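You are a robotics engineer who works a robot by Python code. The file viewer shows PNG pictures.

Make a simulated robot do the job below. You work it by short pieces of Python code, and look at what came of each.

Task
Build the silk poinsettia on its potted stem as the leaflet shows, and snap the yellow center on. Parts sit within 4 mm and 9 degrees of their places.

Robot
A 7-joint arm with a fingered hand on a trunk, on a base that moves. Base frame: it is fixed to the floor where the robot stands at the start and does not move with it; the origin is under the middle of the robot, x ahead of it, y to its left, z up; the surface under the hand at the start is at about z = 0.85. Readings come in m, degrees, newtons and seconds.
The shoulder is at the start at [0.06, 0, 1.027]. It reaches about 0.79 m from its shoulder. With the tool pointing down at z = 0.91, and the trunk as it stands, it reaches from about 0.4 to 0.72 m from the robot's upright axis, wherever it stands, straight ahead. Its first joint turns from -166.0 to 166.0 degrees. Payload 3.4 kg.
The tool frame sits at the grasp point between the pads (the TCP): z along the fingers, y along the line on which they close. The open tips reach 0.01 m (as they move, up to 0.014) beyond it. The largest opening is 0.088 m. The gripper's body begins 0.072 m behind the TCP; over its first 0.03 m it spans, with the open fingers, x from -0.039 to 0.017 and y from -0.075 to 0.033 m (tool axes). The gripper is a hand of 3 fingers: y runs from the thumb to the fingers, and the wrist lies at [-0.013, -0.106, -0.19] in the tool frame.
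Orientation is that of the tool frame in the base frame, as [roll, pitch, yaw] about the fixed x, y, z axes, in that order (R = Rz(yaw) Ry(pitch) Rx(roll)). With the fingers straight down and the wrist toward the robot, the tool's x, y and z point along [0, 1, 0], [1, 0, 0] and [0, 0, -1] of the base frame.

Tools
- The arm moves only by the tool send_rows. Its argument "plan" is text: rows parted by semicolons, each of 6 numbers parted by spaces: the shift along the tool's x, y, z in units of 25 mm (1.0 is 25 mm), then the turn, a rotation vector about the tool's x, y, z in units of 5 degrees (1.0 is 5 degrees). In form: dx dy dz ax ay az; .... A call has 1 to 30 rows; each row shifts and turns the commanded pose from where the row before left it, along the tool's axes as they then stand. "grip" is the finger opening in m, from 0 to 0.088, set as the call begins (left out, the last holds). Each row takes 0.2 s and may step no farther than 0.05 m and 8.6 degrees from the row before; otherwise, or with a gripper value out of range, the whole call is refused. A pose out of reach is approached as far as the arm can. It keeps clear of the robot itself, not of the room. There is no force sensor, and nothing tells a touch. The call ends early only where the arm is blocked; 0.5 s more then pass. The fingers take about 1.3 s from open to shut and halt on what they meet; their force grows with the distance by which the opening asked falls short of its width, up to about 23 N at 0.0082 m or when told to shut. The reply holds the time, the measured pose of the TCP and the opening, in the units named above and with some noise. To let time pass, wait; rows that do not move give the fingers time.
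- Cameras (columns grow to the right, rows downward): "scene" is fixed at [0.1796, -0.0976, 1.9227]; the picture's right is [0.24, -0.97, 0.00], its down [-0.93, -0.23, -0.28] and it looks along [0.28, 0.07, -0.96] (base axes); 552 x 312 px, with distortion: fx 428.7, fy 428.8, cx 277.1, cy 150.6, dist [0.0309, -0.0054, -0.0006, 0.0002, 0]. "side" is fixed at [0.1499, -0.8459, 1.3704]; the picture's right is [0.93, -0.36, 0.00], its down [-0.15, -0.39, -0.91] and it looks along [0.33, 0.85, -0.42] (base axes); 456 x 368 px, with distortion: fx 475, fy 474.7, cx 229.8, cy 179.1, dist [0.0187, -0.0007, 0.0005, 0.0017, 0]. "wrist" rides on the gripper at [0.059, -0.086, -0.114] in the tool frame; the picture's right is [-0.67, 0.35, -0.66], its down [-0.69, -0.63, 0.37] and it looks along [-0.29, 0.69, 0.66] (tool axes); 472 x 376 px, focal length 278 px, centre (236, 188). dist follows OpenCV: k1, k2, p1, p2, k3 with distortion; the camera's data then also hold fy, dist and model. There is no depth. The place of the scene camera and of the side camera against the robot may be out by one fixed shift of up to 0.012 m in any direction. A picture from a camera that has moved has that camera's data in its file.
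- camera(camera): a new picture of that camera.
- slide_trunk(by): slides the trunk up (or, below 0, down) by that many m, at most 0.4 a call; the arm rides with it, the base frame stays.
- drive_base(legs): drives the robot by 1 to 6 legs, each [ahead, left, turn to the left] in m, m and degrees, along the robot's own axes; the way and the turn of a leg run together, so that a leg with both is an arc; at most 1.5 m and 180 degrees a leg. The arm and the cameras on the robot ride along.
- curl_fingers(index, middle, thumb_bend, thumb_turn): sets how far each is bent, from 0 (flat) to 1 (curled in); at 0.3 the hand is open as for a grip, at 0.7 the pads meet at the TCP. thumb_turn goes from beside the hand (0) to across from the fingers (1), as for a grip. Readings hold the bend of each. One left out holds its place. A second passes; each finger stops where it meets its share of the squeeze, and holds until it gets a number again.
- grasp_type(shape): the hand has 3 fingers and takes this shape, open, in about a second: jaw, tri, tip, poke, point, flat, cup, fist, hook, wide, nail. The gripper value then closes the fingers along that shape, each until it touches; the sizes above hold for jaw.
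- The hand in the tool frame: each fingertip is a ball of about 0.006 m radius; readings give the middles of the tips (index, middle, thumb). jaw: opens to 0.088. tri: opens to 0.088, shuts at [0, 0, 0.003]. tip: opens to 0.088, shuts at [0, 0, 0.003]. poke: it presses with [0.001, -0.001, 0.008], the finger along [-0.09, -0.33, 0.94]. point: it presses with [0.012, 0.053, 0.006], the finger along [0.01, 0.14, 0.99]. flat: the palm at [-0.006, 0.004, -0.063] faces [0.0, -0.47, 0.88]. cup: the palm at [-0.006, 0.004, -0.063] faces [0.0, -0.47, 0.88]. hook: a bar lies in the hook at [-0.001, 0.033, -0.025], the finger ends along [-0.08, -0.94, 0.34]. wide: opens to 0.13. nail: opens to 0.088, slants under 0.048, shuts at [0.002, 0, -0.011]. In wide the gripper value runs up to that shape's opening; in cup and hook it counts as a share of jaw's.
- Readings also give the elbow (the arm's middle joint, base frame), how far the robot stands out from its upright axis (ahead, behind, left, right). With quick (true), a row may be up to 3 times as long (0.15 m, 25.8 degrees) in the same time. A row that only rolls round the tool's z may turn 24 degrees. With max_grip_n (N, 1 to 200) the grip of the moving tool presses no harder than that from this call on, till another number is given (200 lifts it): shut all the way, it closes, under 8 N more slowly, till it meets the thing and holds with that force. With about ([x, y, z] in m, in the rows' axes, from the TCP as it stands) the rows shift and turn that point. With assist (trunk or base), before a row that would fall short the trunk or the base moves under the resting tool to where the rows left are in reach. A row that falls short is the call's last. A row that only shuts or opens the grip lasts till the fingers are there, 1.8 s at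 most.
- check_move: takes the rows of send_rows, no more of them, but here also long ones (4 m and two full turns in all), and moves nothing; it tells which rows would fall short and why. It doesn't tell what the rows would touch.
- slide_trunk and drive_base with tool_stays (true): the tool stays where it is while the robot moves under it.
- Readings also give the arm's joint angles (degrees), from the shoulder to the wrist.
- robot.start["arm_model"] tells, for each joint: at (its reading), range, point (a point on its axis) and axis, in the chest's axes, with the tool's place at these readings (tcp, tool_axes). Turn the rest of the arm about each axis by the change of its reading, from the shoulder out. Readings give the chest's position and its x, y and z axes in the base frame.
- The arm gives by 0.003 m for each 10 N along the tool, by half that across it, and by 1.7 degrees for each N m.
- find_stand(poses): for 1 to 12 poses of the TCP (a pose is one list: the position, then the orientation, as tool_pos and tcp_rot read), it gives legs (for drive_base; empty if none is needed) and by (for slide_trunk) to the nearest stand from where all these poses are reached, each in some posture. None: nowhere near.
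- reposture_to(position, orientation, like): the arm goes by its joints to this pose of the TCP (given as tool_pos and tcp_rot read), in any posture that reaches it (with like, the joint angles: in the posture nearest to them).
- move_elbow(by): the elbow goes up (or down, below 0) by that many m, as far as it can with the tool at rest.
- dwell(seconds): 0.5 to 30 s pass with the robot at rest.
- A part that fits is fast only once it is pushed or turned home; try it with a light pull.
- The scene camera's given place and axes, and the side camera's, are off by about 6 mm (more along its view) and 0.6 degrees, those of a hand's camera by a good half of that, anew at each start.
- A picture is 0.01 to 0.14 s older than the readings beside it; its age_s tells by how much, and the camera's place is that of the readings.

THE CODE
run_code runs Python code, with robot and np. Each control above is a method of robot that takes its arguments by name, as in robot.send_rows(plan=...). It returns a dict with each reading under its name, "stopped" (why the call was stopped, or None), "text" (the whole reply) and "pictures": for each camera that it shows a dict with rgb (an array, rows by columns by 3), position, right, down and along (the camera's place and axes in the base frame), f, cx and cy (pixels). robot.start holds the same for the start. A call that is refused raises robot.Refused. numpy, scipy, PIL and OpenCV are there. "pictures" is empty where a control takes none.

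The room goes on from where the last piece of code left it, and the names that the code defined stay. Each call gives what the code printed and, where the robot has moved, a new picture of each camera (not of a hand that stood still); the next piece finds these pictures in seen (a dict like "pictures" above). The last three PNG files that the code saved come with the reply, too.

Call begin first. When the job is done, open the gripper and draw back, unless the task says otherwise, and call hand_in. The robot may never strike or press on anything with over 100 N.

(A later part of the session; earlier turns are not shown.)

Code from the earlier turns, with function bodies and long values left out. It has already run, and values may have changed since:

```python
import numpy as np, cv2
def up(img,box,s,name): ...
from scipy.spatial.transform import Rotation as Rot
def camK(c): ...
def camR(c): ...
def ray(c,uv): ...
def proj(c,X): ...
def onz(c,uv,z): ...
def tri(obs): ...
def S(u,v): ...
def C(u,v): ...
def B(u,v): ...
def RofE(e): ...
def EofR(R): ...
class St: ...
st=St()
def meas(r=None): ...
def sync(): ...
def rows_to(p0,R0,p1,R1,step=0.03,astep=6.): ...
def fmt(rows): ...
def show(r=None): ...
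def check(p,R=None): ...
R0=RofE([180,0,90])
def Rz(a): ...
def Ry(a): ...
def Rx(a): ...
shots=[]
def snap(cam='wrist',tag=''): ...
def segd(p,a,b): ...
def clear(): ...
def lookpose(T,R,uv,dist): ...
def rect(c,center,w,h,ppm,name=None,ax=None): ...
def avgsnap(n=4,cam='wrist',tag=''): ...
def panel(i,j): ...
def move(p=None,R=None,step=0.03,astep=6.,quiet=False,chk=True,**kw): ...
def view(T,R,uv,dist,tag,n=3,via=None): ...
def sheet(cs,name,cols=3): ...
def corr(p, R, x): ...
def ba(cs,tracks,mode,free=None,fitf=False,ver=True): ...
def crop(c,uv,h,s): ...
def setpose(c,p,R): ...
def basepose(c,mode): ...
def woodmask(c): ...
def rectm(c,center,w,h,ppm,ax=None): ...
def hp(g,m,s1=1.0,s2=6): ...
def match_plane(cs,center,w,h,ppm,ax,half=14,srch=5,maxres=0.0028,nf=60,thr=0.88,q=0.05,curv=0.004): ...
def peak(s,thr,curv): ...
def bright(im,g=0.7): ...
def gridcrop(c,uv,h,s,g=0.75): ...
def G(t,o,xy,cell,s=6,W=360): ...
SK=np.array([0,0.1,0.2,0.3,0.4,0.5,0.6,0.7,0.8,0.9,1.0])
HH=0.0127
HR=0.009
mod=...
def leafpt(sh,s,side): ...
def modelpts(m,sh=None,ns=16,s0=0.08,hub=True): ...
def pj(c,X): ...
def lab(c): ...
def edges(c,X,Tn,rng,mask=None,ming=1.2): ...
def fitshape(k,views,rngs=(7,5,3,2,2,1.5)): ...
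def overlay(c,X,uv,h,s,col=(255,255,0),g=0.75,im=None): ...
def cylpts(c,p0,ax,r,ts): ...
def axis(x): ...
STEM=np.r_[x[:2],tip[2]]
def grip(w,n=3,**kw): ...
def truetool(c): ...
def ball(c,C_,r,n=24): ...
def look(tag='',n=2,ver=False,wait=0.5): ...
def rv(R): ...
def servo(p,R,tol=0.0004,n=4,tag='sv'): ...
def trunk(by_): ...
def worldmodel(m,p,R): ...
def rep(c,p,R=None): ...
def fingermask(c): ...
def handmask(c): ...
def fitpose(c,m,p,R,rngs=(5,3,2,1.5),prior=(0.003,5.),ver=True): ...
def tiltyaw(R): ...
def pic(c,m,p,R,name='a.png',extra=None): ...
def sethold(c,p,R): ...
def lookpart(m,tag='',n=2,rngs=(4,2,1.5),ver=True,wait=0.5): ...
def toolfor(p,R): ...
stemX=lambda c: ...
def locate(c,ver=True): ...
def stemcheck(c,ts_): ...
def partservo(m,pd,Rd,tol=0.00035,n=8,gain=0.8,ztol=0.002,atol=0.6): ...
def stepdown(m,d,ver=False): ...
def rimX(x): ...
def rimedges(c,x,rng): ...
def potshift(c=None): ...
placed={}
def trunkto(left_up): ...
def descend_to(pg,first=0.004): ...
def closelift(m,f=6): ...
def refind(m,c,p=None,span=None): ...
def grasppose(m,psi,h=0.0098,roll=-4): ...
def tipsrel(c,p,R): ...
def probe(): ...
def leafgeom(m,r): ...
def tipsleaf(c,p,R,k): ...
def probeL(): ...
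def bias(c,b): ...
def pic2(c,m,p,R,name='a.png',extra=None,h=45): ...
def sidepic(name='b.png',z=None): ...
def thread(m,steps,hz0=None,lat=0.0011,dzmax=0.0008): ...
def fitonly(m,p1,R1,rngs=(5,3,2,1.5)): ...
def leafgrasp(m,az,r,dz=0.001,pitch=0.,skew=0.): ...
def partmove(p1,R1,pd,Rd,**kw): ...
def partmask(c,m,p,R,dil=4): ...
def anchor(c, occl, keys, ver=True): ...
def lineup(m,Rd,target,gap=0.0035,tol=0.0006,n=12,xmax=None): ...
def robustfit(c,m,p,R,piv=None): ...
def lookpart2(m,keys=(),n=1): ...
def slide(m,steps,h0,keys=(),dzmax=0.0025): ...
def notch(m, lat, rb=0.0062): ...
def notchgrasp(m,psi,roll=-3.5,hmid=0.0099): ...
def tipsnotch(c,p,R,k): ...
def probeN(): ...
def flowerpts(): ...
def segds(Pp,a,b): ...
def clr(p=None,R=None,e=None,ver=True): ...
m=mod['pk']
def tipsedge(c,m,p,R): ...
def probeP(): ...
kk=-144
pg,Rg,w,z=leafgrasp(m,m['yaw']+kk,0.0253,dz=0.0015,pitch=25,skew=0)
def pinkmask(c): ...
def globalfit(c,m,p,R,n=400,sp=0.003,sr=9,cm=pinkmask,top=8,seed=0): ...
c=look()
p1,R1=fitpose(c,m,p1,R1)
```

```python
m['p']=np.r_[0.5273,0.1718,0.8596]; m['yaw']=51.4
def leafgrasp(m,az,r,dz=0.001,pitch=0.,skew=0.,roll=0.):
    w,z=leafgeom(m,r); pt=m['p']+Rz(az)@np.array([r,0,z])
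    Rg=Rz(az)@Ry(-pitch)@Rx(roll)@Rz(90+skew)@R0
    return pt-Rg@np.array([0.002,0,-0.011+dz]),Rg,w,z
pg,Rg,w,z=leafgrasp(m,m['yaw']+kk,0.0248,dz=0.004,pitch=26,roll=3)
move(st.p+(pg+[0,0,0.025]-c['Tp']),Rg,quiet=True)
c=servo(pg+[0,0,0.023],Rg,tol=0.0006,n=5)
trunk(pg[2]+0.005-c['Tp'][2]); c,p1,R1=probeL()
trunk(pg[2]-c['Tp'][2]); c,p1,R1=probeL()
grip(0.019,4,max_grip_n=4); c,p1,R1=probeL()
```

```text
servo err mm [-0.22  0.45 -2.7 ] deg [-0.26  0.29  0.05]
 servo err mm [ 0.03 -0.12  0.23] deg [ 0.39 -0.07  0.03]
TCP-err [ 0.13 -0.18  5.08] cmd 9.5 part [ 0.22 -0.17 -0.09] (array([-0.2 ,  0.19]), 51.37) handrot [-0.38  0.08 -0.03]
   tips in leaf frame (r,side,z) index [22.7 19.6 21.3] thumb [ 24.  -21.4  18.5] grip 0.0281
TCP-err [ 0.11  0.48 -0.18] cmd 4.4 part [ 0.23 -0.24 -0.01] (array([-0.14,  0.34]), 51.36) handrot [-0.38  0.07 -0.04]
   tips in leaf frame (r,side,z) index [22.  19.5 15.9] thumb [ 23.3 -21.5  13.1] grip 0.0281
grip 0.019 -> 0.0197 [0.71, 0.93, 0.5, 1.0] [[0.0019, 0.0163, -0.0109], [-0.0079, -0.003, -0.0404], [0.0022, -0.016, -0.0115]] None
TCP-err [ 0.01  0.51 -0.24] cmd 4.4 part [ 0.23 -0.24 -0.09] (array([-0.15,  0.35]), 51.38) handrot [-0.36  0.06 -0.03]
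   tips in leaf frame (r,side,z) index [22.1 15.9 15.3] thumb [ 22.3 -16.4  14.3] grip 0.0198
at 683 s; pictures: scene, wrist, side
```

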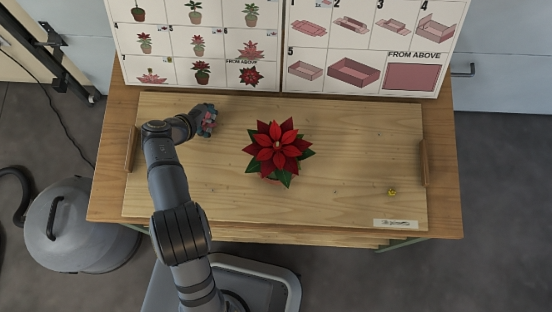

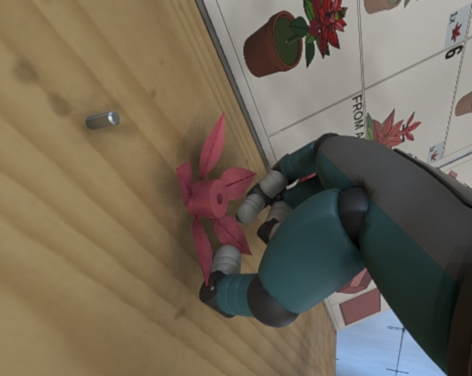

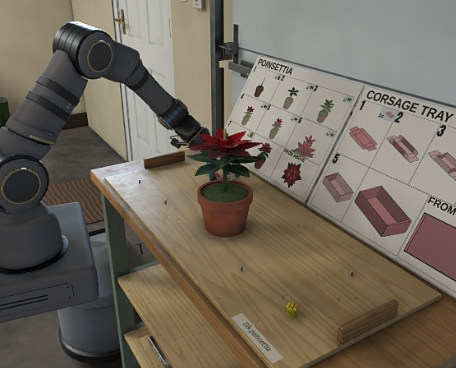

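```python
grip(0.0,6,max_grip_n=5); c=look(); p1,R1=globalfit(c,m,p1,R1,sr=7); sethold(c,p1,R1); tipsleaf(c,p1,R1,kk)
for d in [0.006,0.001,-0.001,0.001]:
    trunk(d); c=look(wait=2); p1,R1=globalfit(c,m,c['Tp']+c['TR']@st.hp,c['TR']@st.hR,n=100,sr=5,top=3); sethold(c,p1,R1); tipsleaf(c,p1,R1,kk)
pic(c,m,p1,R1)
```

```text
grip 0.0 -> 0.0107 [0.73, 0.99, 0.5, 1.0] [[0.0024, 0.0104, -0.0098], [-0.0067, -0.0031, -0.0472], [0.0023, -0.0133, -0.0113]] None
IoU [np.float64(0.79), np.float64(0.79), np.float64(0.79), np.float64(0.79), np.float64(0.79), np.float64(0.79), np.float64(0.79), np.float64(0.79)]
  in hand mm [28.36 -0.35 -8.57] axis [-31.33   1.46] | world [0.5269 0.1719 0.8604] (array([-1.32, -6.71]), 51.25)
   tips in leaf frame (r,side,z) index [20.8 10.9 15.5] thumb [ 20.7 -12.8  16.2] grip 0.0107
IoU [np.float64(0.81), np.float64(0.81), np.float64(0.81)]
  in hand mm [28.45 -0.39 -7.82] axis [-30.02   1.36] | world [0.5271 0.1712 0.866 ] (array([-1.37, -5.15]), 51.33)
   tips in leaf frame (r,side,z) index [20.9 11.  15.6] thumb [ 20.8 -12.8  16.4] grip 0.0107
IoU [np.float64(0.8), np.float64(0.8), np.float64(0.8)]
  in hand mm [28.49 -0.47 -7.89] axis [-30.07   1.36] | world [0.527  0.1711 0.8666] (array([-1.37, -5.21]), 51.43)
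   tips in leaf frame (r,side,z) index [20.9 11.  15.6] thumb [ 20.8 -12.7  16.3] grip 0.0107
IoU [np.float64(0.81), np.float64(0.81), np.float64(0.81)]
  in hand mm [28.51 -0.47 -7.89] axis [-30.1    1.39] | world [0.5272 0.1709 0.8662] (array([-1.34, -5.24]), 51.38)
   tips in leaf frame (r,side,z) index [20.9 11.  15.6] thumb [ 20.8 -12.7  16.4] grip 0.0107
IoU [np.float64(0.8), np.float64(0.8), np.float64(0.8)]
  in hand mm [28.5  -0.5  -7.92] axis [-30.07   1.33] | world [0.5273 0.1707 0.8667] (array([-1.41, -5.19]), 51.47)
   tips in leaf frame (r,side,z) index [21.  11.  15.5] thumb [ 20.8 -12.7  16.3] grip 0.0107
at 696 s; pictures: scene, wrist, side, a.png
```

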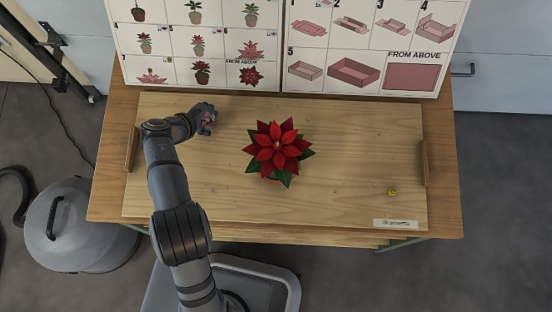

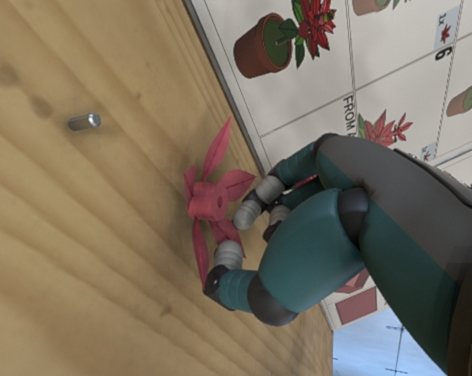

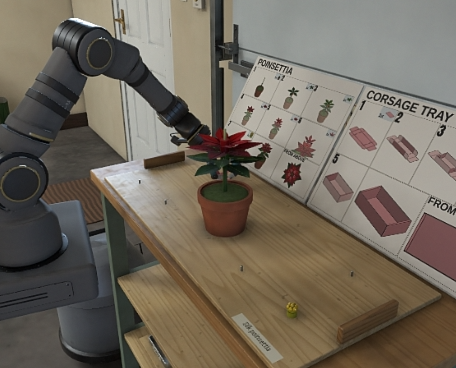

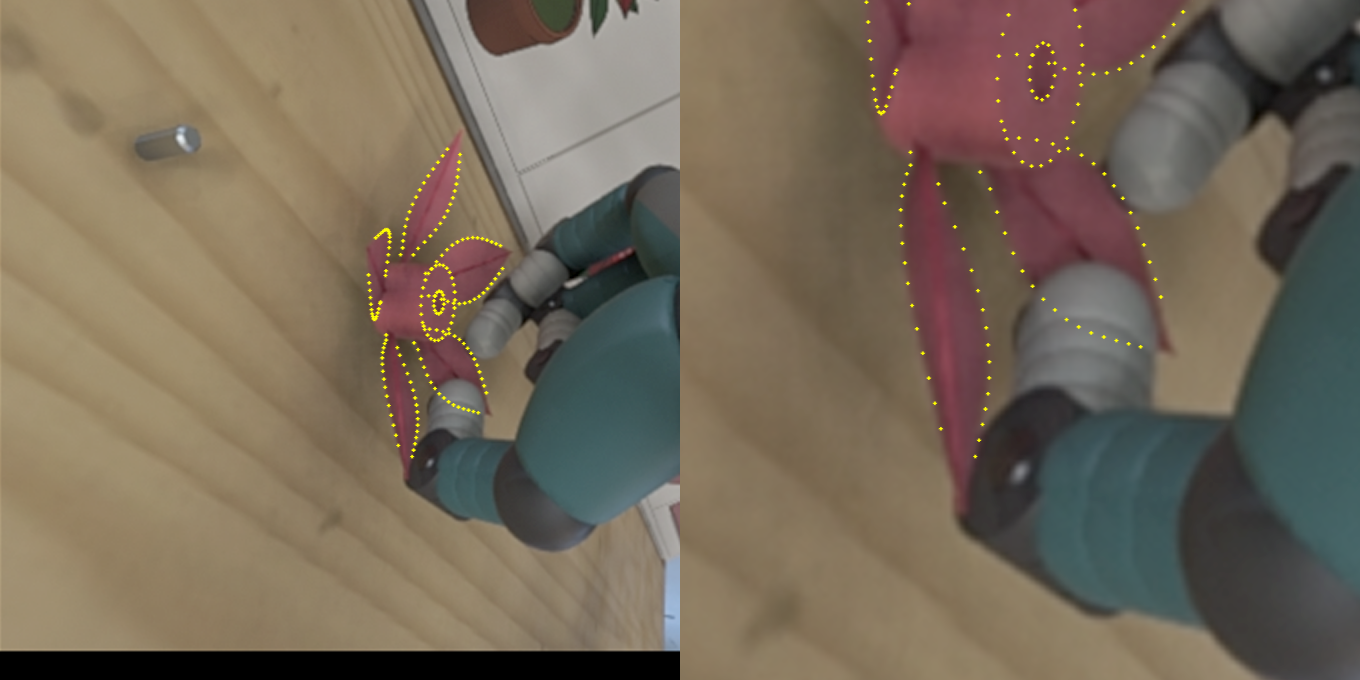

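```python
Rd=Rz(54.1)
def lookpk(keys=()):
    c=look('pk',n=2); p0,R0_=c['Tp']+c['TR']@st.hp,c['TR']@st.hR
    p,R=globalfit(c,m,p0,R0_,n=120,sr=4,sp=0.0015,top=3) if not keys else robustfit(c,m,p0,R0_)
    st.hp=c['TR'].T@(p-c['Tp']); st.hR=c['TR'].T@R
    a_=anchor(c,partmask(c,m,p,R),keys,ver=False) if keys else np.zeros(3)
    print('vs tip',np.round((p-STEM)*1000,2),'anchor',np.round(a_[:2]*1000,2),tiltyaw(R),'in hand',np.round(st.hp*1000,2),'grip',st.last['grip_width']); return c,p,R,a_
trunk(0.015); c,p1,R1,_=lookpk()
partmove(p1,R1,np.array([0.52,0.155,0.895]),Rd,step=0.01,astep=2); c,p1,R1,_=lookpk(); tipsleaf(c,p1,R1,kk); clr()
assert np.linalg.norm(st.hp-[0.0285,-0.0005,-0.0079])<0.002
partmove(p1,R1,np.array([0.51,0.13,1.118]),Rd,step=0.015); c,p1,R1,_=lookpk(); tipsleaf(c,p1,R1,kk); clr()
assert np.linalg.norm(st.hp-[0.0285,-0.0005,-0.0079])<0.0025
partmove(p1,R1,STEM+[0,0,0.03],Rd,step=0.015); c,p1,R1,a_=lookpk(['r','dr','dg']); tipsleaf(c,p1,R1,kk); clr()
c,p1,R1=partservo(m,STEM+[0,0,0.012],Rd,tol=0.001,n=3,atol=1.5); tipsleaf(c,p1,R1,kk); locate(c); anchor(c,partmask(c,m,p1,R1),['r','dr','dg'])
pic2(c,m,p1,R1,extra=stemX(c)); sidepic();
```

```text
IoU [np.float64(0.8), np.float64(0.8), np.float64(0.8)]
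vs tip [  77.37  216.83 -197.49] anchor [0. 0.] (array([-1.44, -5.27]), 51.64) in hand [28.55 -0.53 -7.96] grip 0.0107
err mm [ 5.6  1.6 -3.6] deg [-0.1  -0.29 -0.16] pos [0.5196, 0.1246, 0.9044] rot [178.4, 31.7, 90.3] grip 0.0107 stopped None q [-17.8, 29.8, 15.7, 103.7, -74.9, 51.7, 71.3]
IoU [np.float64(0.79), np.float64(0.79), np.float64(0.79)]
vs tip [  70.7   198.24 -184.45] anchor [0. 0.] (array([-0.04,  0.16]), 53.75) in hand [28.54 -0.44 -7.66] grip 0.0107
   tips in leaf frame (r,side,z) index [20.9 11.  15.7] thumb [ 20.8 -12.8  16.5] grip 0.0107
  clearance {'fore': 0.127, 'wrist': 0.128, 'base': 0.096, 'palm': 0.101, 'thumb': 0.111, 'cam': 0.172} elbow [0.206  0.0544 1.2542]
err mm [ 4.1  0.1 -4.9] deg [-0.16 -0.41 -0.16] pos [0.5079, 0.1002, 1.1262] rot [178.3, 31.6, 90.6] grip 0.0 stopped None q [-11.5, 9.0, 19.5, 88.3, -50.1, 66.0, 32.5]
IoU [np.float64(0.05), np.float64(0.04), np.float64(0.01)]
vs tip [ 62.61 176.23  36.11] anchor [0. 0.] (array([ 4.18, -9.29]), 59.01) in hand [30.48  3.55 -6.65] grip 0.0
   tips in leaf frame (r,side,z) index [19.  -3.4 20.6] thumb [ 16.9 -12.8  22.1] grip 0.0
  clearance {'fore': 0.241, 'wrist': 0.238, 'base': 0.174, 'palm': 0.156, 'thumb': 0.104, 'cam': 0.194} elbow [0.1281 0.0262 1.2926]
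Traceback (most recent call last):
  File "code95", line 13, in <module>
    assert np.linalg.norm(st.hp-[0.0285,-0.0005,-0.0079])<0.0025
           ^^^^^^^^^^^^^^^^^^^^^^^^^^^^^^^^^^^^^^^^^^^^^^^^^^^^^
AssertionError
at 703 s; pictures: scene, wrist, side
```

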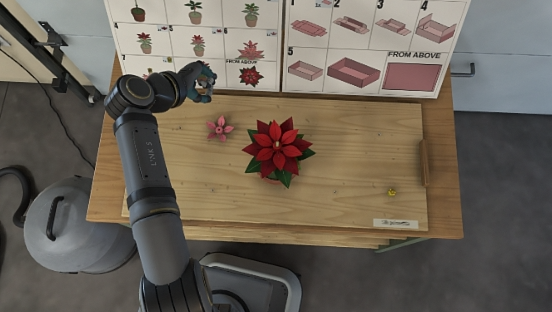

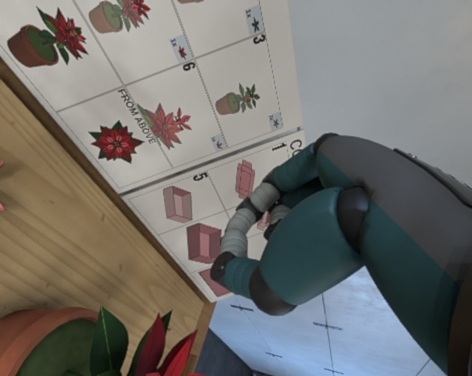

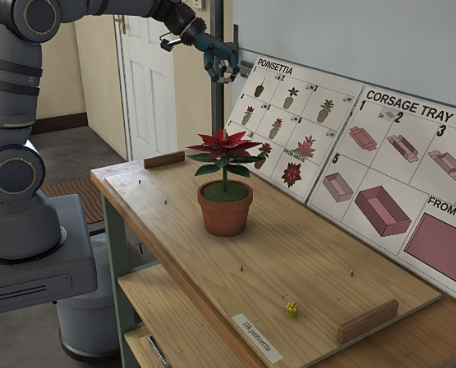

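```python
r=robot.camera(camera='scene'); sc=r['pictures']['scene']
from PIL import Image
Image.fromarray(sc['rgb']).resize((1656,936),Image.LANCZOS).save('sc.png')
```

```text
at 703 s; pictures: sc.png
```

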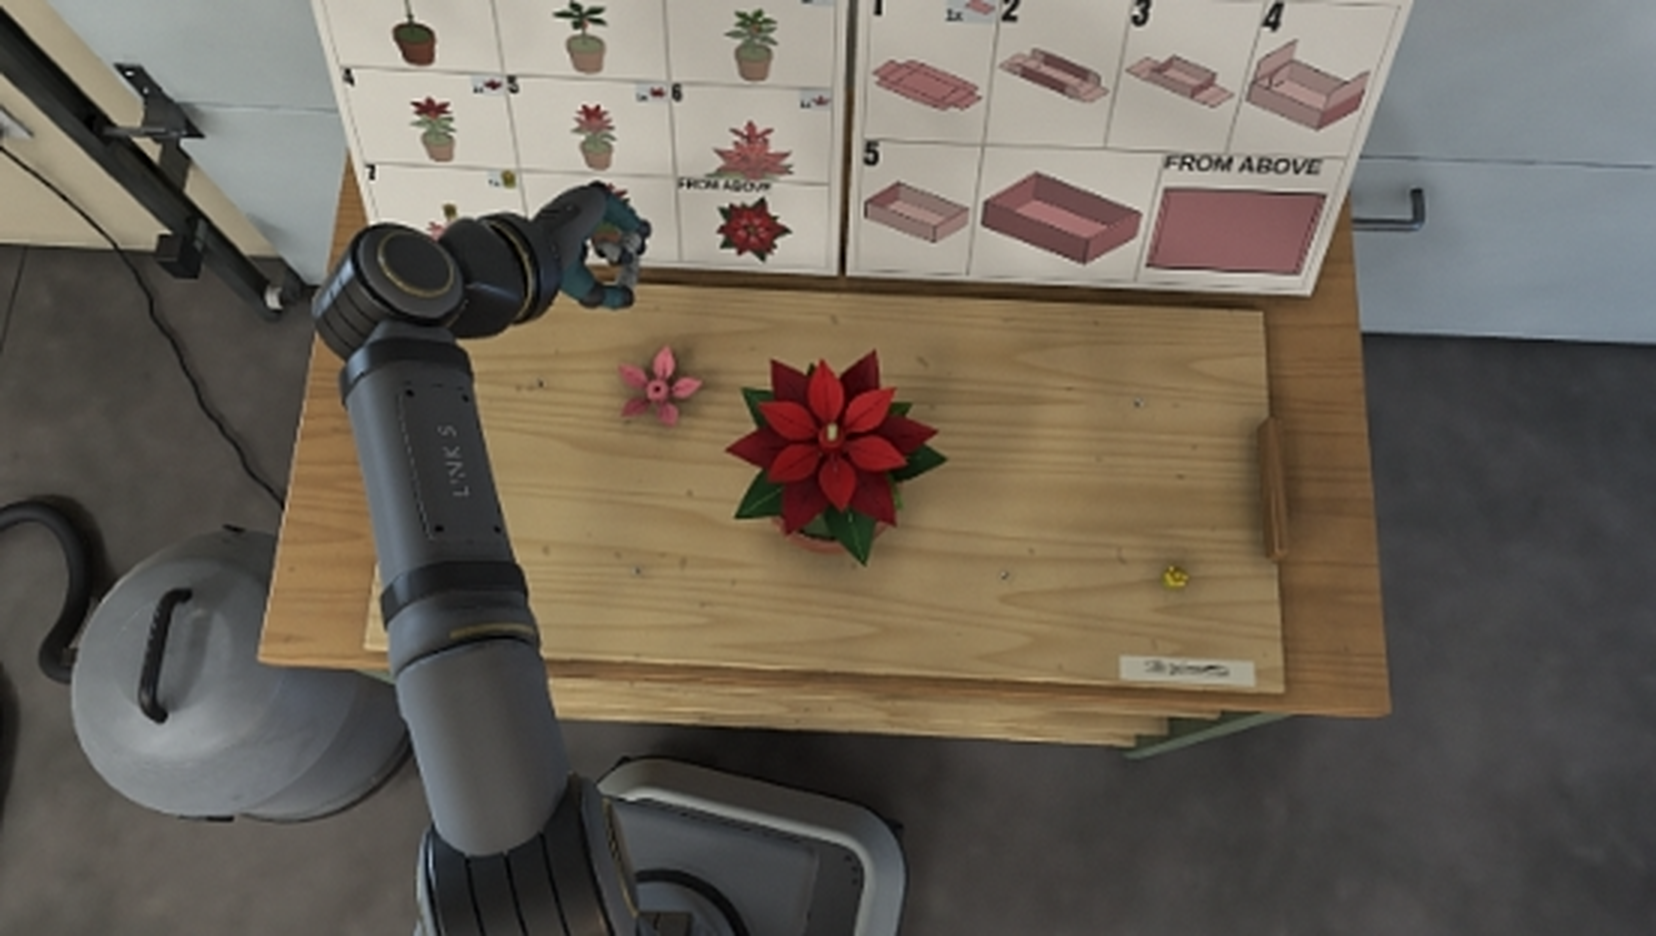

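```python
def onplane(c,uv,z):
    K=np.array([[c['f'],0,c['cx']],[0,c.get('fy',c['f']),c['cy']],[0,0,1]]); d=np.array(c.get('dist',[0]*5),float)
    x=cv2.undistortPoints(np.array([[uv]],'f8'),K,d)[0,0]; v=x[0]*np.array(c['right'])+x[1]*np.array(c['down'])+np.array(c['along'])
    return np.array(c['position'])+v*(z-c['position'][2])/v[2]
for nm,uv,z in [('pk',(657/3-.33,390/3-.33),0.872),('pin',(541/3-.33,384/3-.33),0.868),('pin',(638/3-.33,571/3-.33),0.868),('tableL',(260/3,660/3),0.85),('tableR',(1390/3,715/3),0.85),('shelfL',(560/3,720/3),0.8)]:
    print(nm,np.round(onplane(sc,uv,z),4))
ims=[]
for w in (0.03,0.02):
    grip(w,4); c=avgsnap(6); ims.append(bright(crop(c,(165,215),60,7)))
Image.fromarray(np.hstack(ims)).save('a.png')
print(c.keys())
```

```text
pk [0.5003 0.1361 0.872 ]
pin [0.483  0.2361 0.868 ]
pin [0.3445 0.1088 0.868 ]
tableL [0.202 0.393 0.85 ]
tableR [ 0.3774 -0.518   0.85  ]
shelfL [0.2145 0.1498 0.8   ]
grip 0.03 -> 0.0299 [0.67, 0.93, 0.49, 1.0] [[0.0008, 0.0207, -0.0106], [-0.0076, -0.0031, -0.0399], [0.0007, -0.0211, -0.0114]] None
grip 0.02 -> 0.0205 [0.71, 0.93, 0.5, 1.0] [[0.0016, 0.0156, -0.0113], [-0.0076, -0.0031, -0.0399], [0.0002, -0.0169, -0.0111]] None
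dict_keys(['position', 'right', 'down', 'along', 'f', 'cx', 'cy', 'age_s', 'rgb', 'tp', 'tR', 'tag', 'cam', 'cp', 'cR', 'tips'])
at 707 s; pictures: scene, wrist, side, a.png
```

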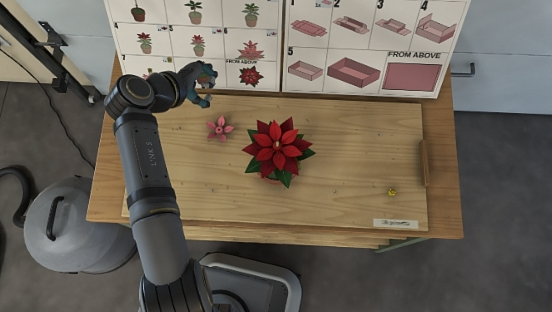

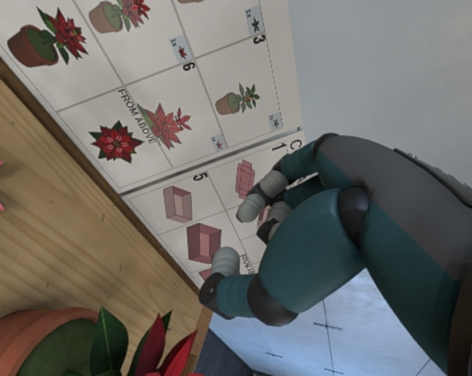

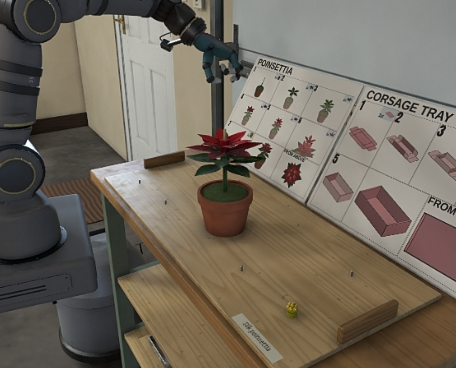

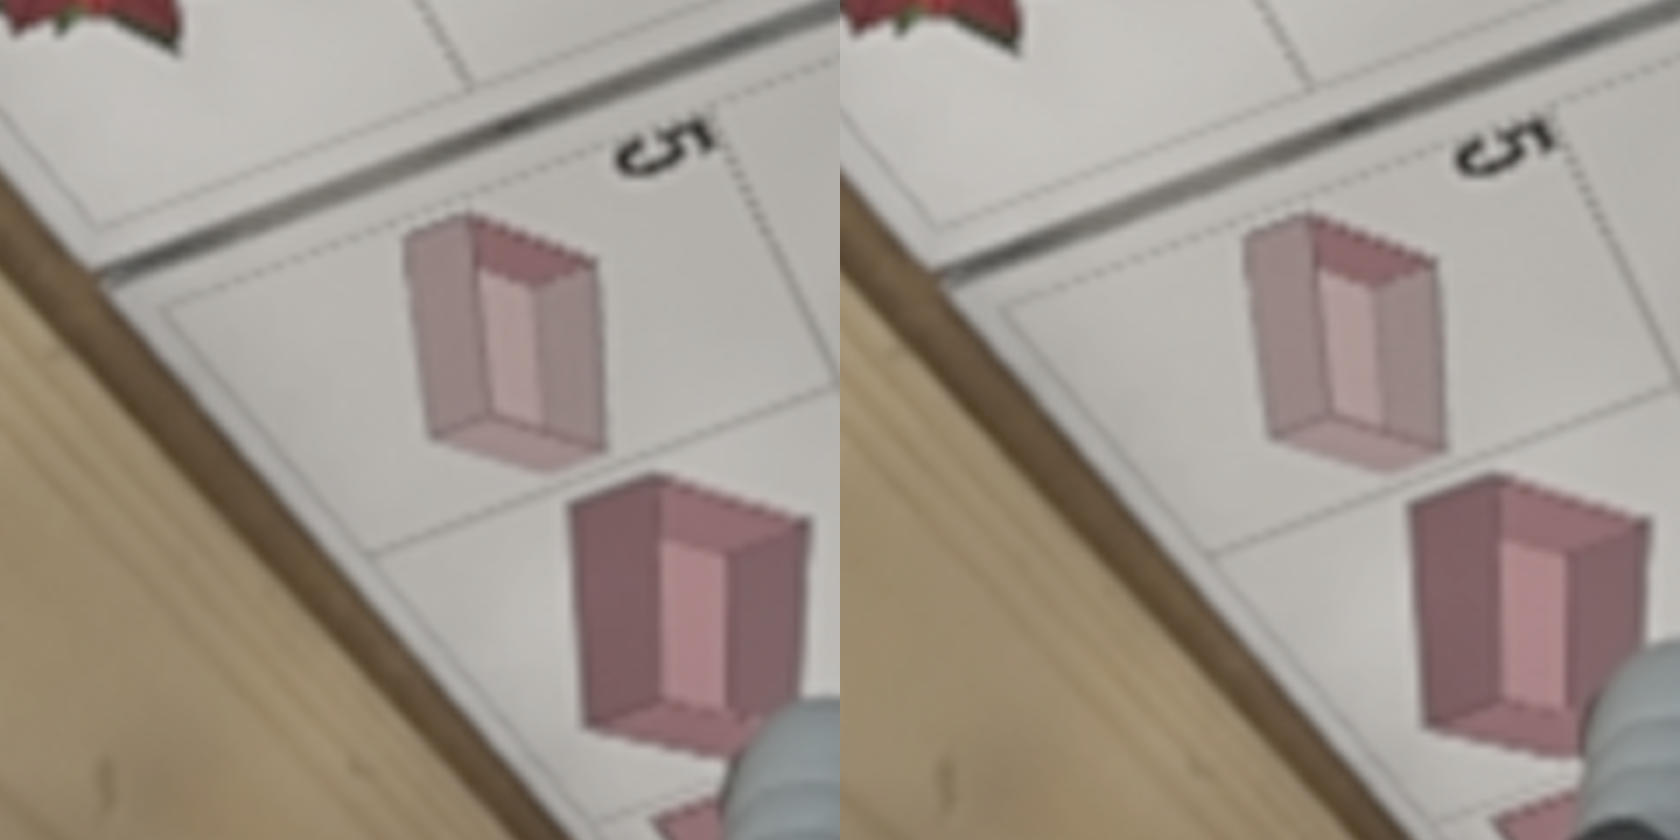

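```python
Image.fromarray(bright(crop(c,(240,240),65,9))).save('a.png')
print(SK, HR,HH)
print(np.round(mod['pk']['sh']*1000,2))
print(pg,rv(Rg@R0.T),kk)
```

```text
[0.  0.1 0.2 0.3 0.4 0.5 0.6 0.7 0.8 0.9 1. ] 0.009 0.0127
[ 2.42 16.2   0.49 36.38 63.56  4.54  2.75  5.38  7.42  8.74  9.04  8.71  7.83  6.26  4.54  2.79]
[0.5263 0.1422 0.8656] [-26.0552  -2.3579  -1.874 ] -144
at 707 s; pictures: a.png
```

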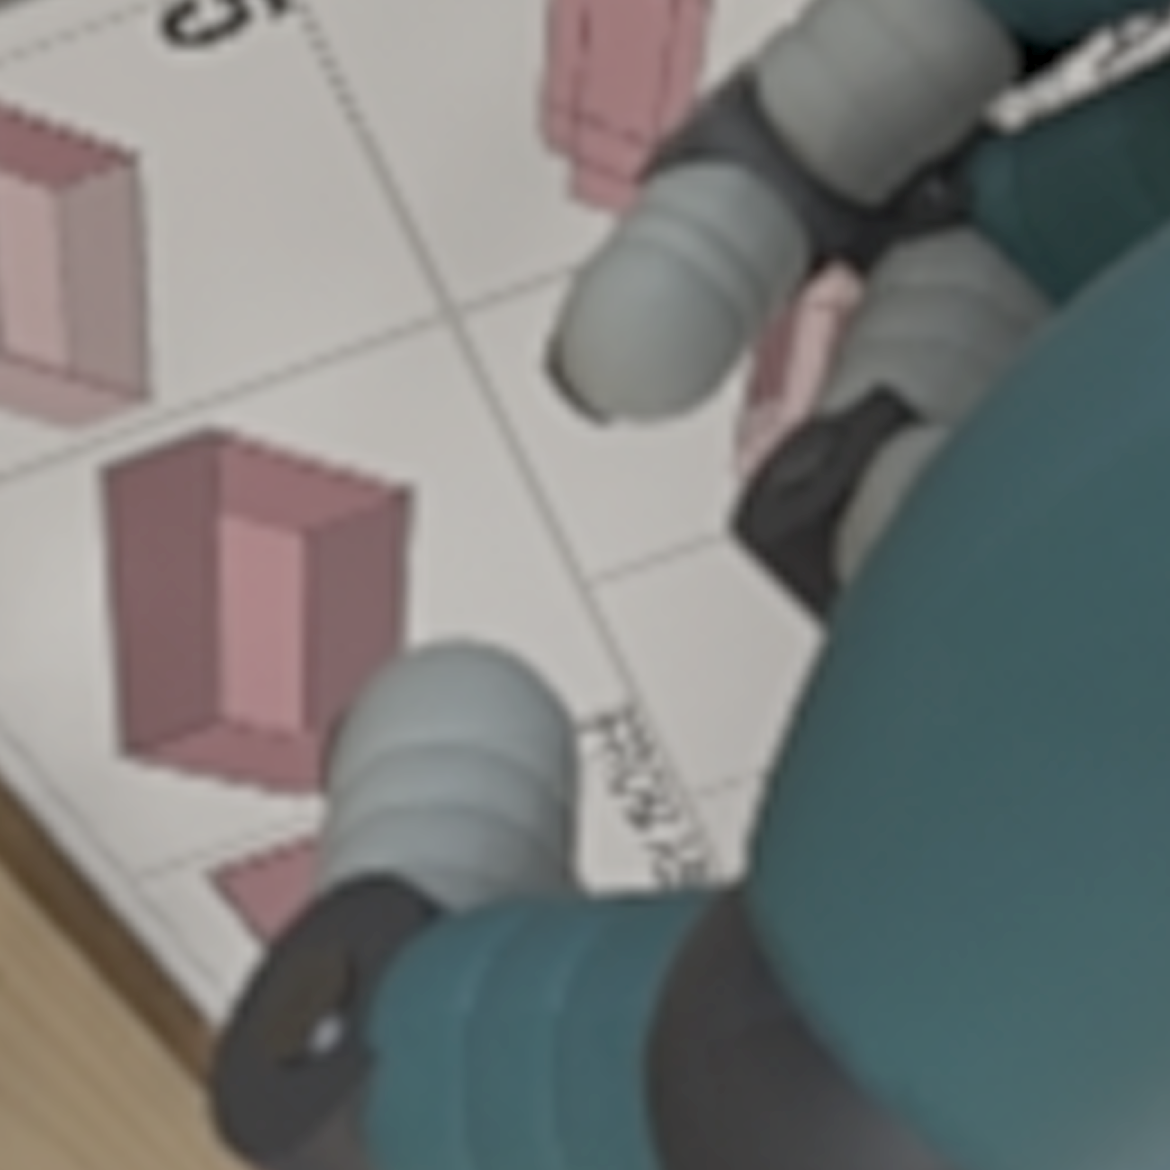

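```python
m=mod['pk']
move(st.p+[0,0.02,0],Rz(-18)@R0)
st.last=robot.grasp_type(shape='tip'); ims=[]
for w in (0.06,0.05,0.042,0.036,0.03,0.024):
    grip(w,4,max_grip_n=4)
    if w in(0.042,0.03): c=avgsnap(4); ims.append(bright(crop(c,(235,240),80,5)))
Image.fromarray(np.hstack(ims)).save('a.png')
print(notch(m,0.),st.last['trunk travel left (down, up)'],st.last['elbow'])
```

```text
err mm [ 5.   3.1 -4.9] deg [ 0.   -0.32 -0.2 ] pos [0.5088, 0.1232, 1.1262] rot [179.7, -0.1, 71.8] grip 0.0205 stopped None q [-6.7, 6.3, 17.2, 87.1, -29.5, 60.5, 50.3]
grip 0.06 -> 0.0618 [0.42, 0.93, 0.41, 1.0] [[-0.0008, 0.036, 0.0024], [-0.0076, -0.0031, -0.0399], [-0.0002, -0.037, 0.0028]] None
grip 0.05 -> 0.0502 [0.47, 0.93, 0.47, 1.0] [[-0.0001, 0.0309, 0.0026], [-0.0068, -0.0032, -0.0391], [0.0, -0.0319, 0.0034]] None
grip 0.042 -> 0.0415 [0.5, 0.93, 0.52, 1.0] [[0.0, 0.0265, 0.0027], [-0.0068, -0.0032, -0.0391], [0.0003, -0.0271, 0.0028]] None
grip 0.036 -> 0.0364 [0.53, 0.93, 0.53, 1.0] [[-0.0005, 0.025, 0.0033], [-0.0068, -0.0032, -0.0391], [0.0002, -0.0243, 0.0025]] None
grip 0.03 -> 0.0294 [0.56, 0.93, 0.58, 1.0] [[0.0, 0.0208, 0.0029], [-0.0067, -0.0034, -0.0403], [-0.0001, -0.022, 0.0032]] None
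grip 0.024 -> 0.0215 [0.57, 0.93, 0.6, 1.0] [[0.0, 0.0185, 0.0044], [-0.0074, -0.0027, -0.0408], [0.0002, -0.018, 0.0038]] None
(np.float64(0.025599999999998443), array([0.0214, 0.0089, 0.0097])) [-0.517, 0.073] [0.1187, 0.0169, 1.3009]
at 717 s; pictures: scene, wrist, side, a.png
```

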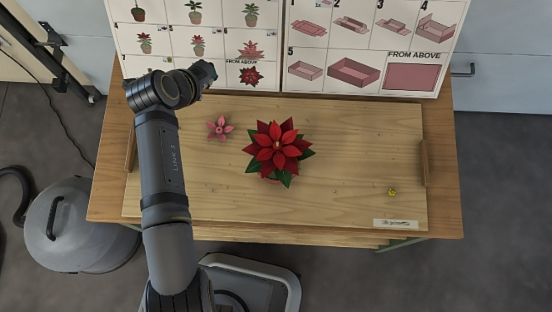

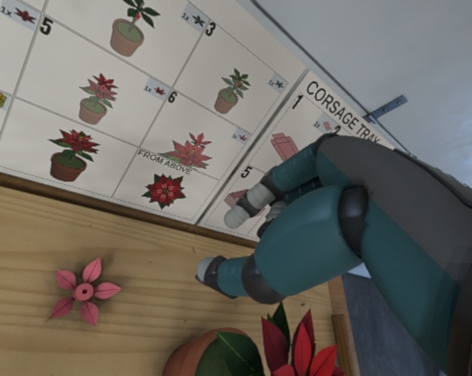

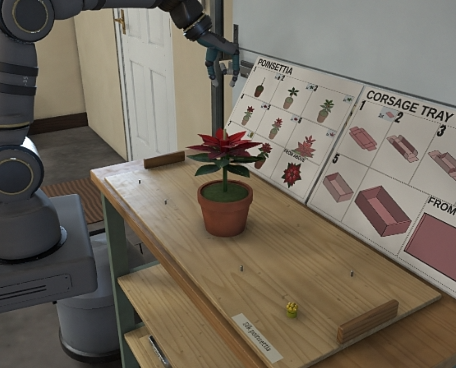

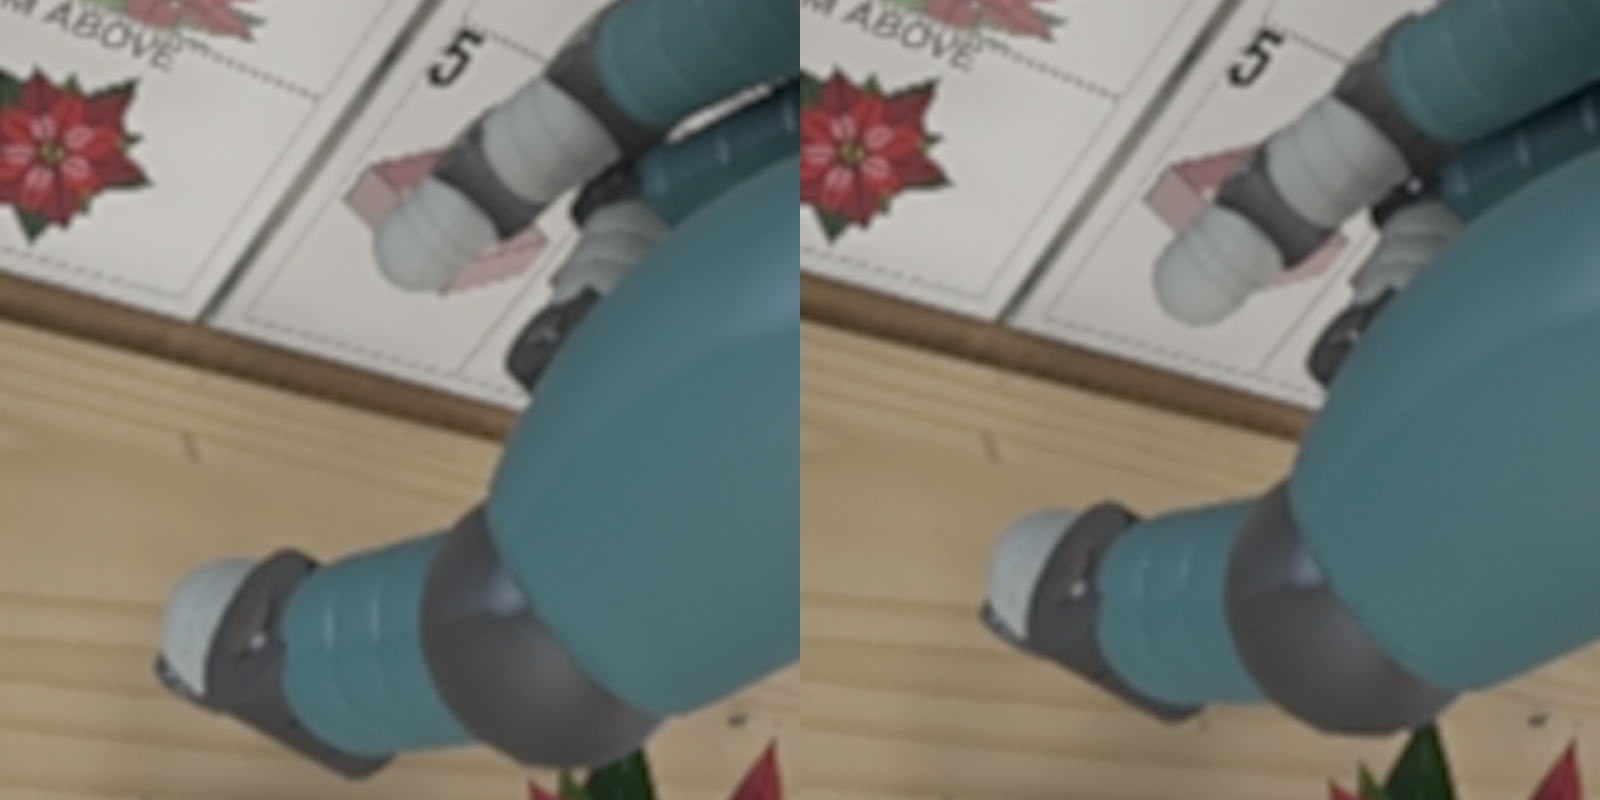

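```python
c=look('pkfind',n=3,ver=True)
p0=onplane(c,(84.5,290.5),0.8596+0.0127); p0[2]=0.8596; print(p0)
p1,R1=refind(m,c,p0); print(p1,tiltyaw(R1))
m['p']=np.r_[p1[:2],0.8596]; m['yaw']=tiltyaw(R1)[1]
im1=overlay(c,worldmodel(m,p1,R1)[0],proj(c,p1),50,6)
S0=(st.p.copy(),st.R.copy())
grip(0.036,2)
Rpl=Rz(-36)@R0
Tpl=STEM+Rpl@np.array([-0.0079,0,0])+[0,0,0.030]
move(st.p+(Tpl-c['Tp'])*[1,1,0],Rpl); clr()
c=servo(Tpl,Rpl,tol=0.0008,n=2); clr()
c=look('dry',n=4,ver=True); a_=anchor(c,np.zeros(c['rgb'].shape[:2],'u1'),['r','dr','dg'])
X=np.vstack([worldmodel(mod['r'],np.r_[STEM[:2],placed['r'][0][2]],placed['r'][1])[0],stemX(c)])
Image.fromarray(np.hstack([im1,overlay(c,X,proj(c,STEM),75,4),overlay(c,stemX(c),proj(c,STEM),20,15)])).save('a.png')
print('cmd-true',st.p-c['Tp'],rv(st.R@c['TR'].T))
```

```text
loc n [524, 94] dx [-0.8  -0.17  0.34 -0.04 -0.04  0.05] med 0.48 sd [0.09 0.1  0.03 0.01 0.01 0.01]
[0.5157 0.1255 0.8596]
  fit n 239 med px 0.13 dx [-0.78  0.12  0.58  0.05 -0.32 -1.07] sd [0.16 0.19 0.82 0.46 0.5  0.1 ]
[0.515  0.1256 0.8602] (array([-0.32, -0.05]), 0.93)
grip 0.036 -> 0.031 [0.53, 0.93, 0.55, 1.0] [[-0.0007, 0.0244, 0.0042], [-0.0074, -0.0027, -0.0408], [0.0001, -0.0238, 0.003]] None
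err mm [ 7.1  1.7 -3.9] deg [ 0.15 -0.48  0.3 ] pos [0.4456, -0.0532, 1.1272] rot [179.7, -0.4, 54.3] grip 0.031 stopped None q [4.7, -12.2, 3.7, 106.3, -23.4, 56.1, 43.1]
  clearance {'fore': 0.215, 'wrist': 0.205, 'base': 0.129, 'palm': 0.09, 'thumb': 0.057, 'cam': 0.151} elbow [0.0388 0.0056 1.3056]
 servo err mm [ -0.64   0.44 -17.91] deg [ 0.    0.4  -0.03]
 servo err mm [ 0.04 -0.24 -0.33] deg [ 0.16 -0.07 -0.03]
  clearance {'fore': 0.198, 'wrist': 0.188, 'base': 0.113, 'palm': 0.072, 'thumb': 0.045, 'cam': 0.134} elbow [0.0397 0.0023 1.3058]
loc n [453, 4] dx [ 0.23 -0.45 -0.83  0.09 -0.08  0.04] med 0.45 sd [0.18 0.2  0.1  0.02 0.02 0.02]
  anchor shift mm [-0.07  1.1   0.07 -0.07 -0.01] n [255, 90, 45] med px 0.26
cmd-true [-0.0072 -0.0031  0.0035] [ 0.163   0.3281 -0.063 ]
at 727 s; pictures: scene, wrist, side, a.png
```

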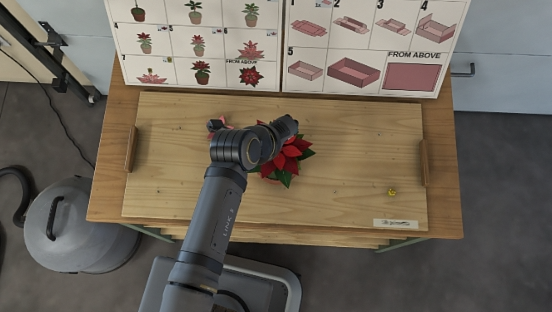

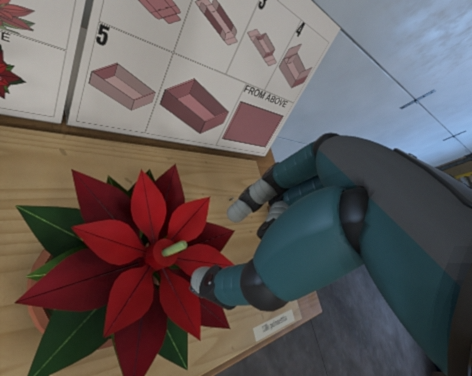

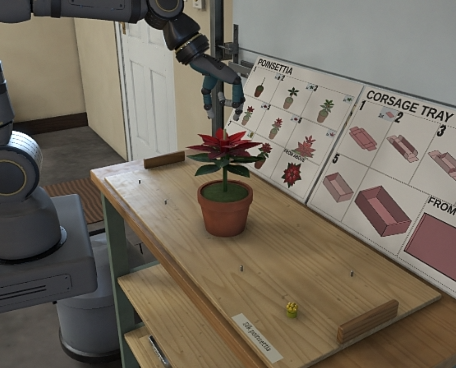

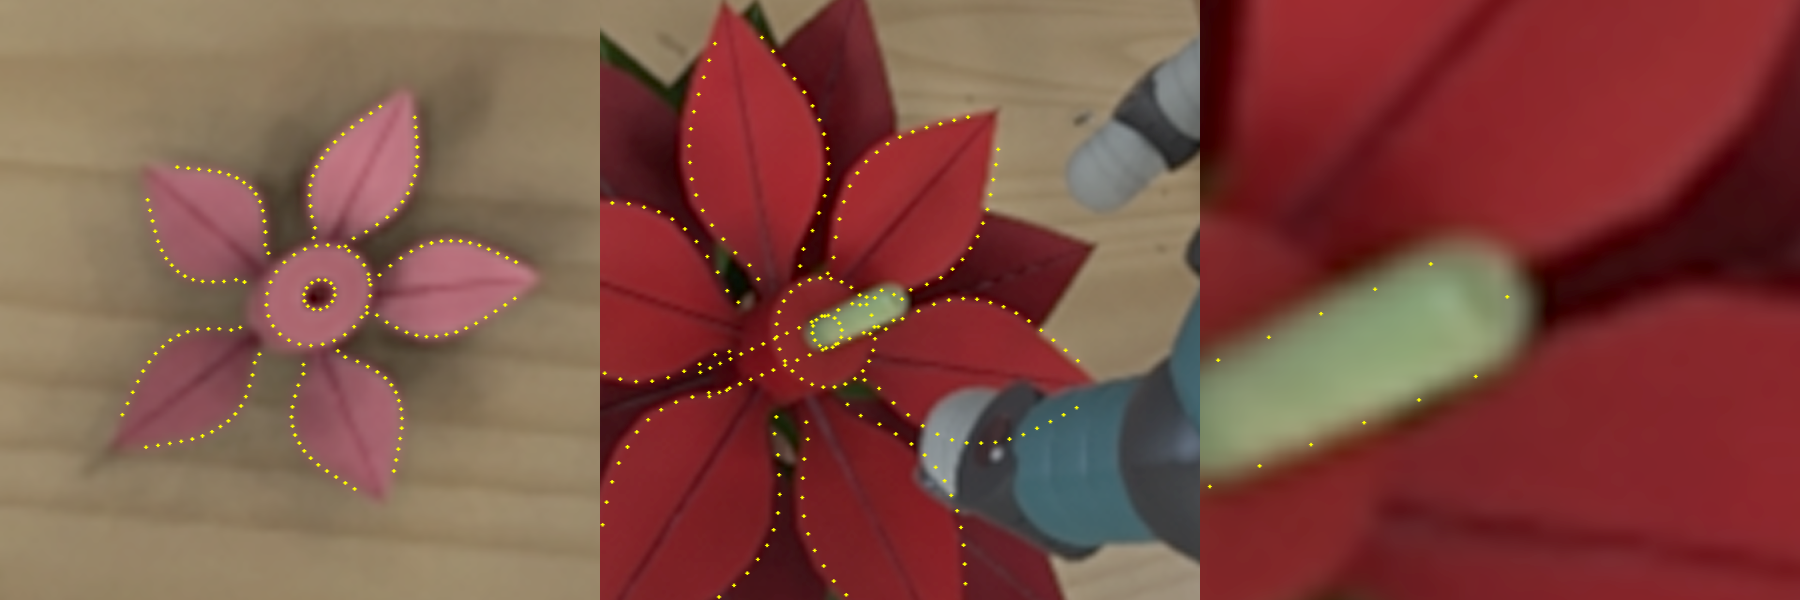

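```python
def stemfit(c,z0=-0.018,z1=-0.003,tip=None):
    # lateral shift of the stem (across the view) and shift of its tip along the view, in mm
    tip=STEM if tip is None else tip
    v=tip-c['position']; v[2]=0; v/=np.linalg.norm(v); u=np.array([-v[1],v[0],0])
    lab=c['rgb'].astype('f4'); G=lab[...,1]
    def samp(X): q=pj(c,X).astype('f4'); return cv2.remap(G,q[:,0][None],q[:,1][None],cv2.INTER_CUBIC)[0]
    t=np.linspace(-0.006,0.006,121); out=[]
    for z in np.arange(z0,z1+1e-6,0.001):
        g=samp(tip+[0,0,z]+t[:,None]*u); d=np.gradient(g); 
        def cen(w): j=w.argmax(); s=slice(max(j-6,0),j+7); return (t[s]*np.clip(w[s],0,None)**2).sum()/(np.clip(w[s],0,None)**2).sum()
        a,b=cen(d*(t<0.0005)),cen(-d*(t>-0.0005)); out.append(((a+b)/2,b-a))
    out=np.array(out); lat=np.median(out[:,0])
    g=samp(tip+lat*u+(t[:,None]+0.0025)*v); d=-np.gradient(g); j=d.argmax()
    print('  stem lateral %.2f (sd %.2f) width %.2f far-edge %.2f'%(lat*1000,out[:,0].std()*1000,np.median(out[:,1])*1000,t[j]*1000),'u',np.round(u[:2],2),'v',np.round(v[:2],2))
    return lat,t[j],u,v
stemfit(c)
trunk(-0.018)
for i in range(2):
    c=look('dry',n=4,ver=True); a_=anchor(c,np.zeros(c['rgb'].shape[:2],'u1'),['r','dr','dg']); lat,far,u,v=stemfit(c); print('anchor u,v',np.round([a_@u*1000,a_@v*1000],2),c['Tp']-STEM)
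Image.fromarray(np.hstack([overlay(c,stemX(c),proj(c,STEM),20,15),overlay(c,stemX(c)+a_,proj(c,STEM),20,15)])).save('a.png')
```

```text
  stem lateral 0.33 (sd 0.09) width 5.34 far-edge -1.80 u [0.92 0.39] v [ 0.39 -0.92]
loc n [419, 4] dx [-1.05 -1.1  -0.78  0.14 -0.03  0.05] med 0.48 sd [0.18 0.21 0.11 0.03 0.02 0.02]
  anchor shift mm [ 0.02  0.9   0.1  -0.12 -0.17] n [241, 80, 47] med px 0.33
  stem lateral 0.31 (sd 0.07) width 5.24 far-edge -1.90 u [0.92 0.39] v [ 0.39 -0.92]
anchor u,v [ 0.38 -0.82] [-0.0044 -0.0069  0.0126]
loc n [419, 4] dx [-1.06 -1.1  -0.77  0.14 -0.03  0.05] med 0.47 sd [0.18 0.21 0.11 0.03 0.02 0.02]
  anchor shift mm [ 0.02  0.9   0.09 -0.12 -0.16] n [241, 81, 47] med px 0.33
  stem lateral 0.31 (sd 0.07) width 5.27 far-edge -1.20 u [0.92 0.39] v [ 0.39 -0.92]
anchor u,v [ 0.37 -0.82] [-0.0044 -0.0069  0.0126]
at 729 s; pictures: scene, wrist, side, a.png
```

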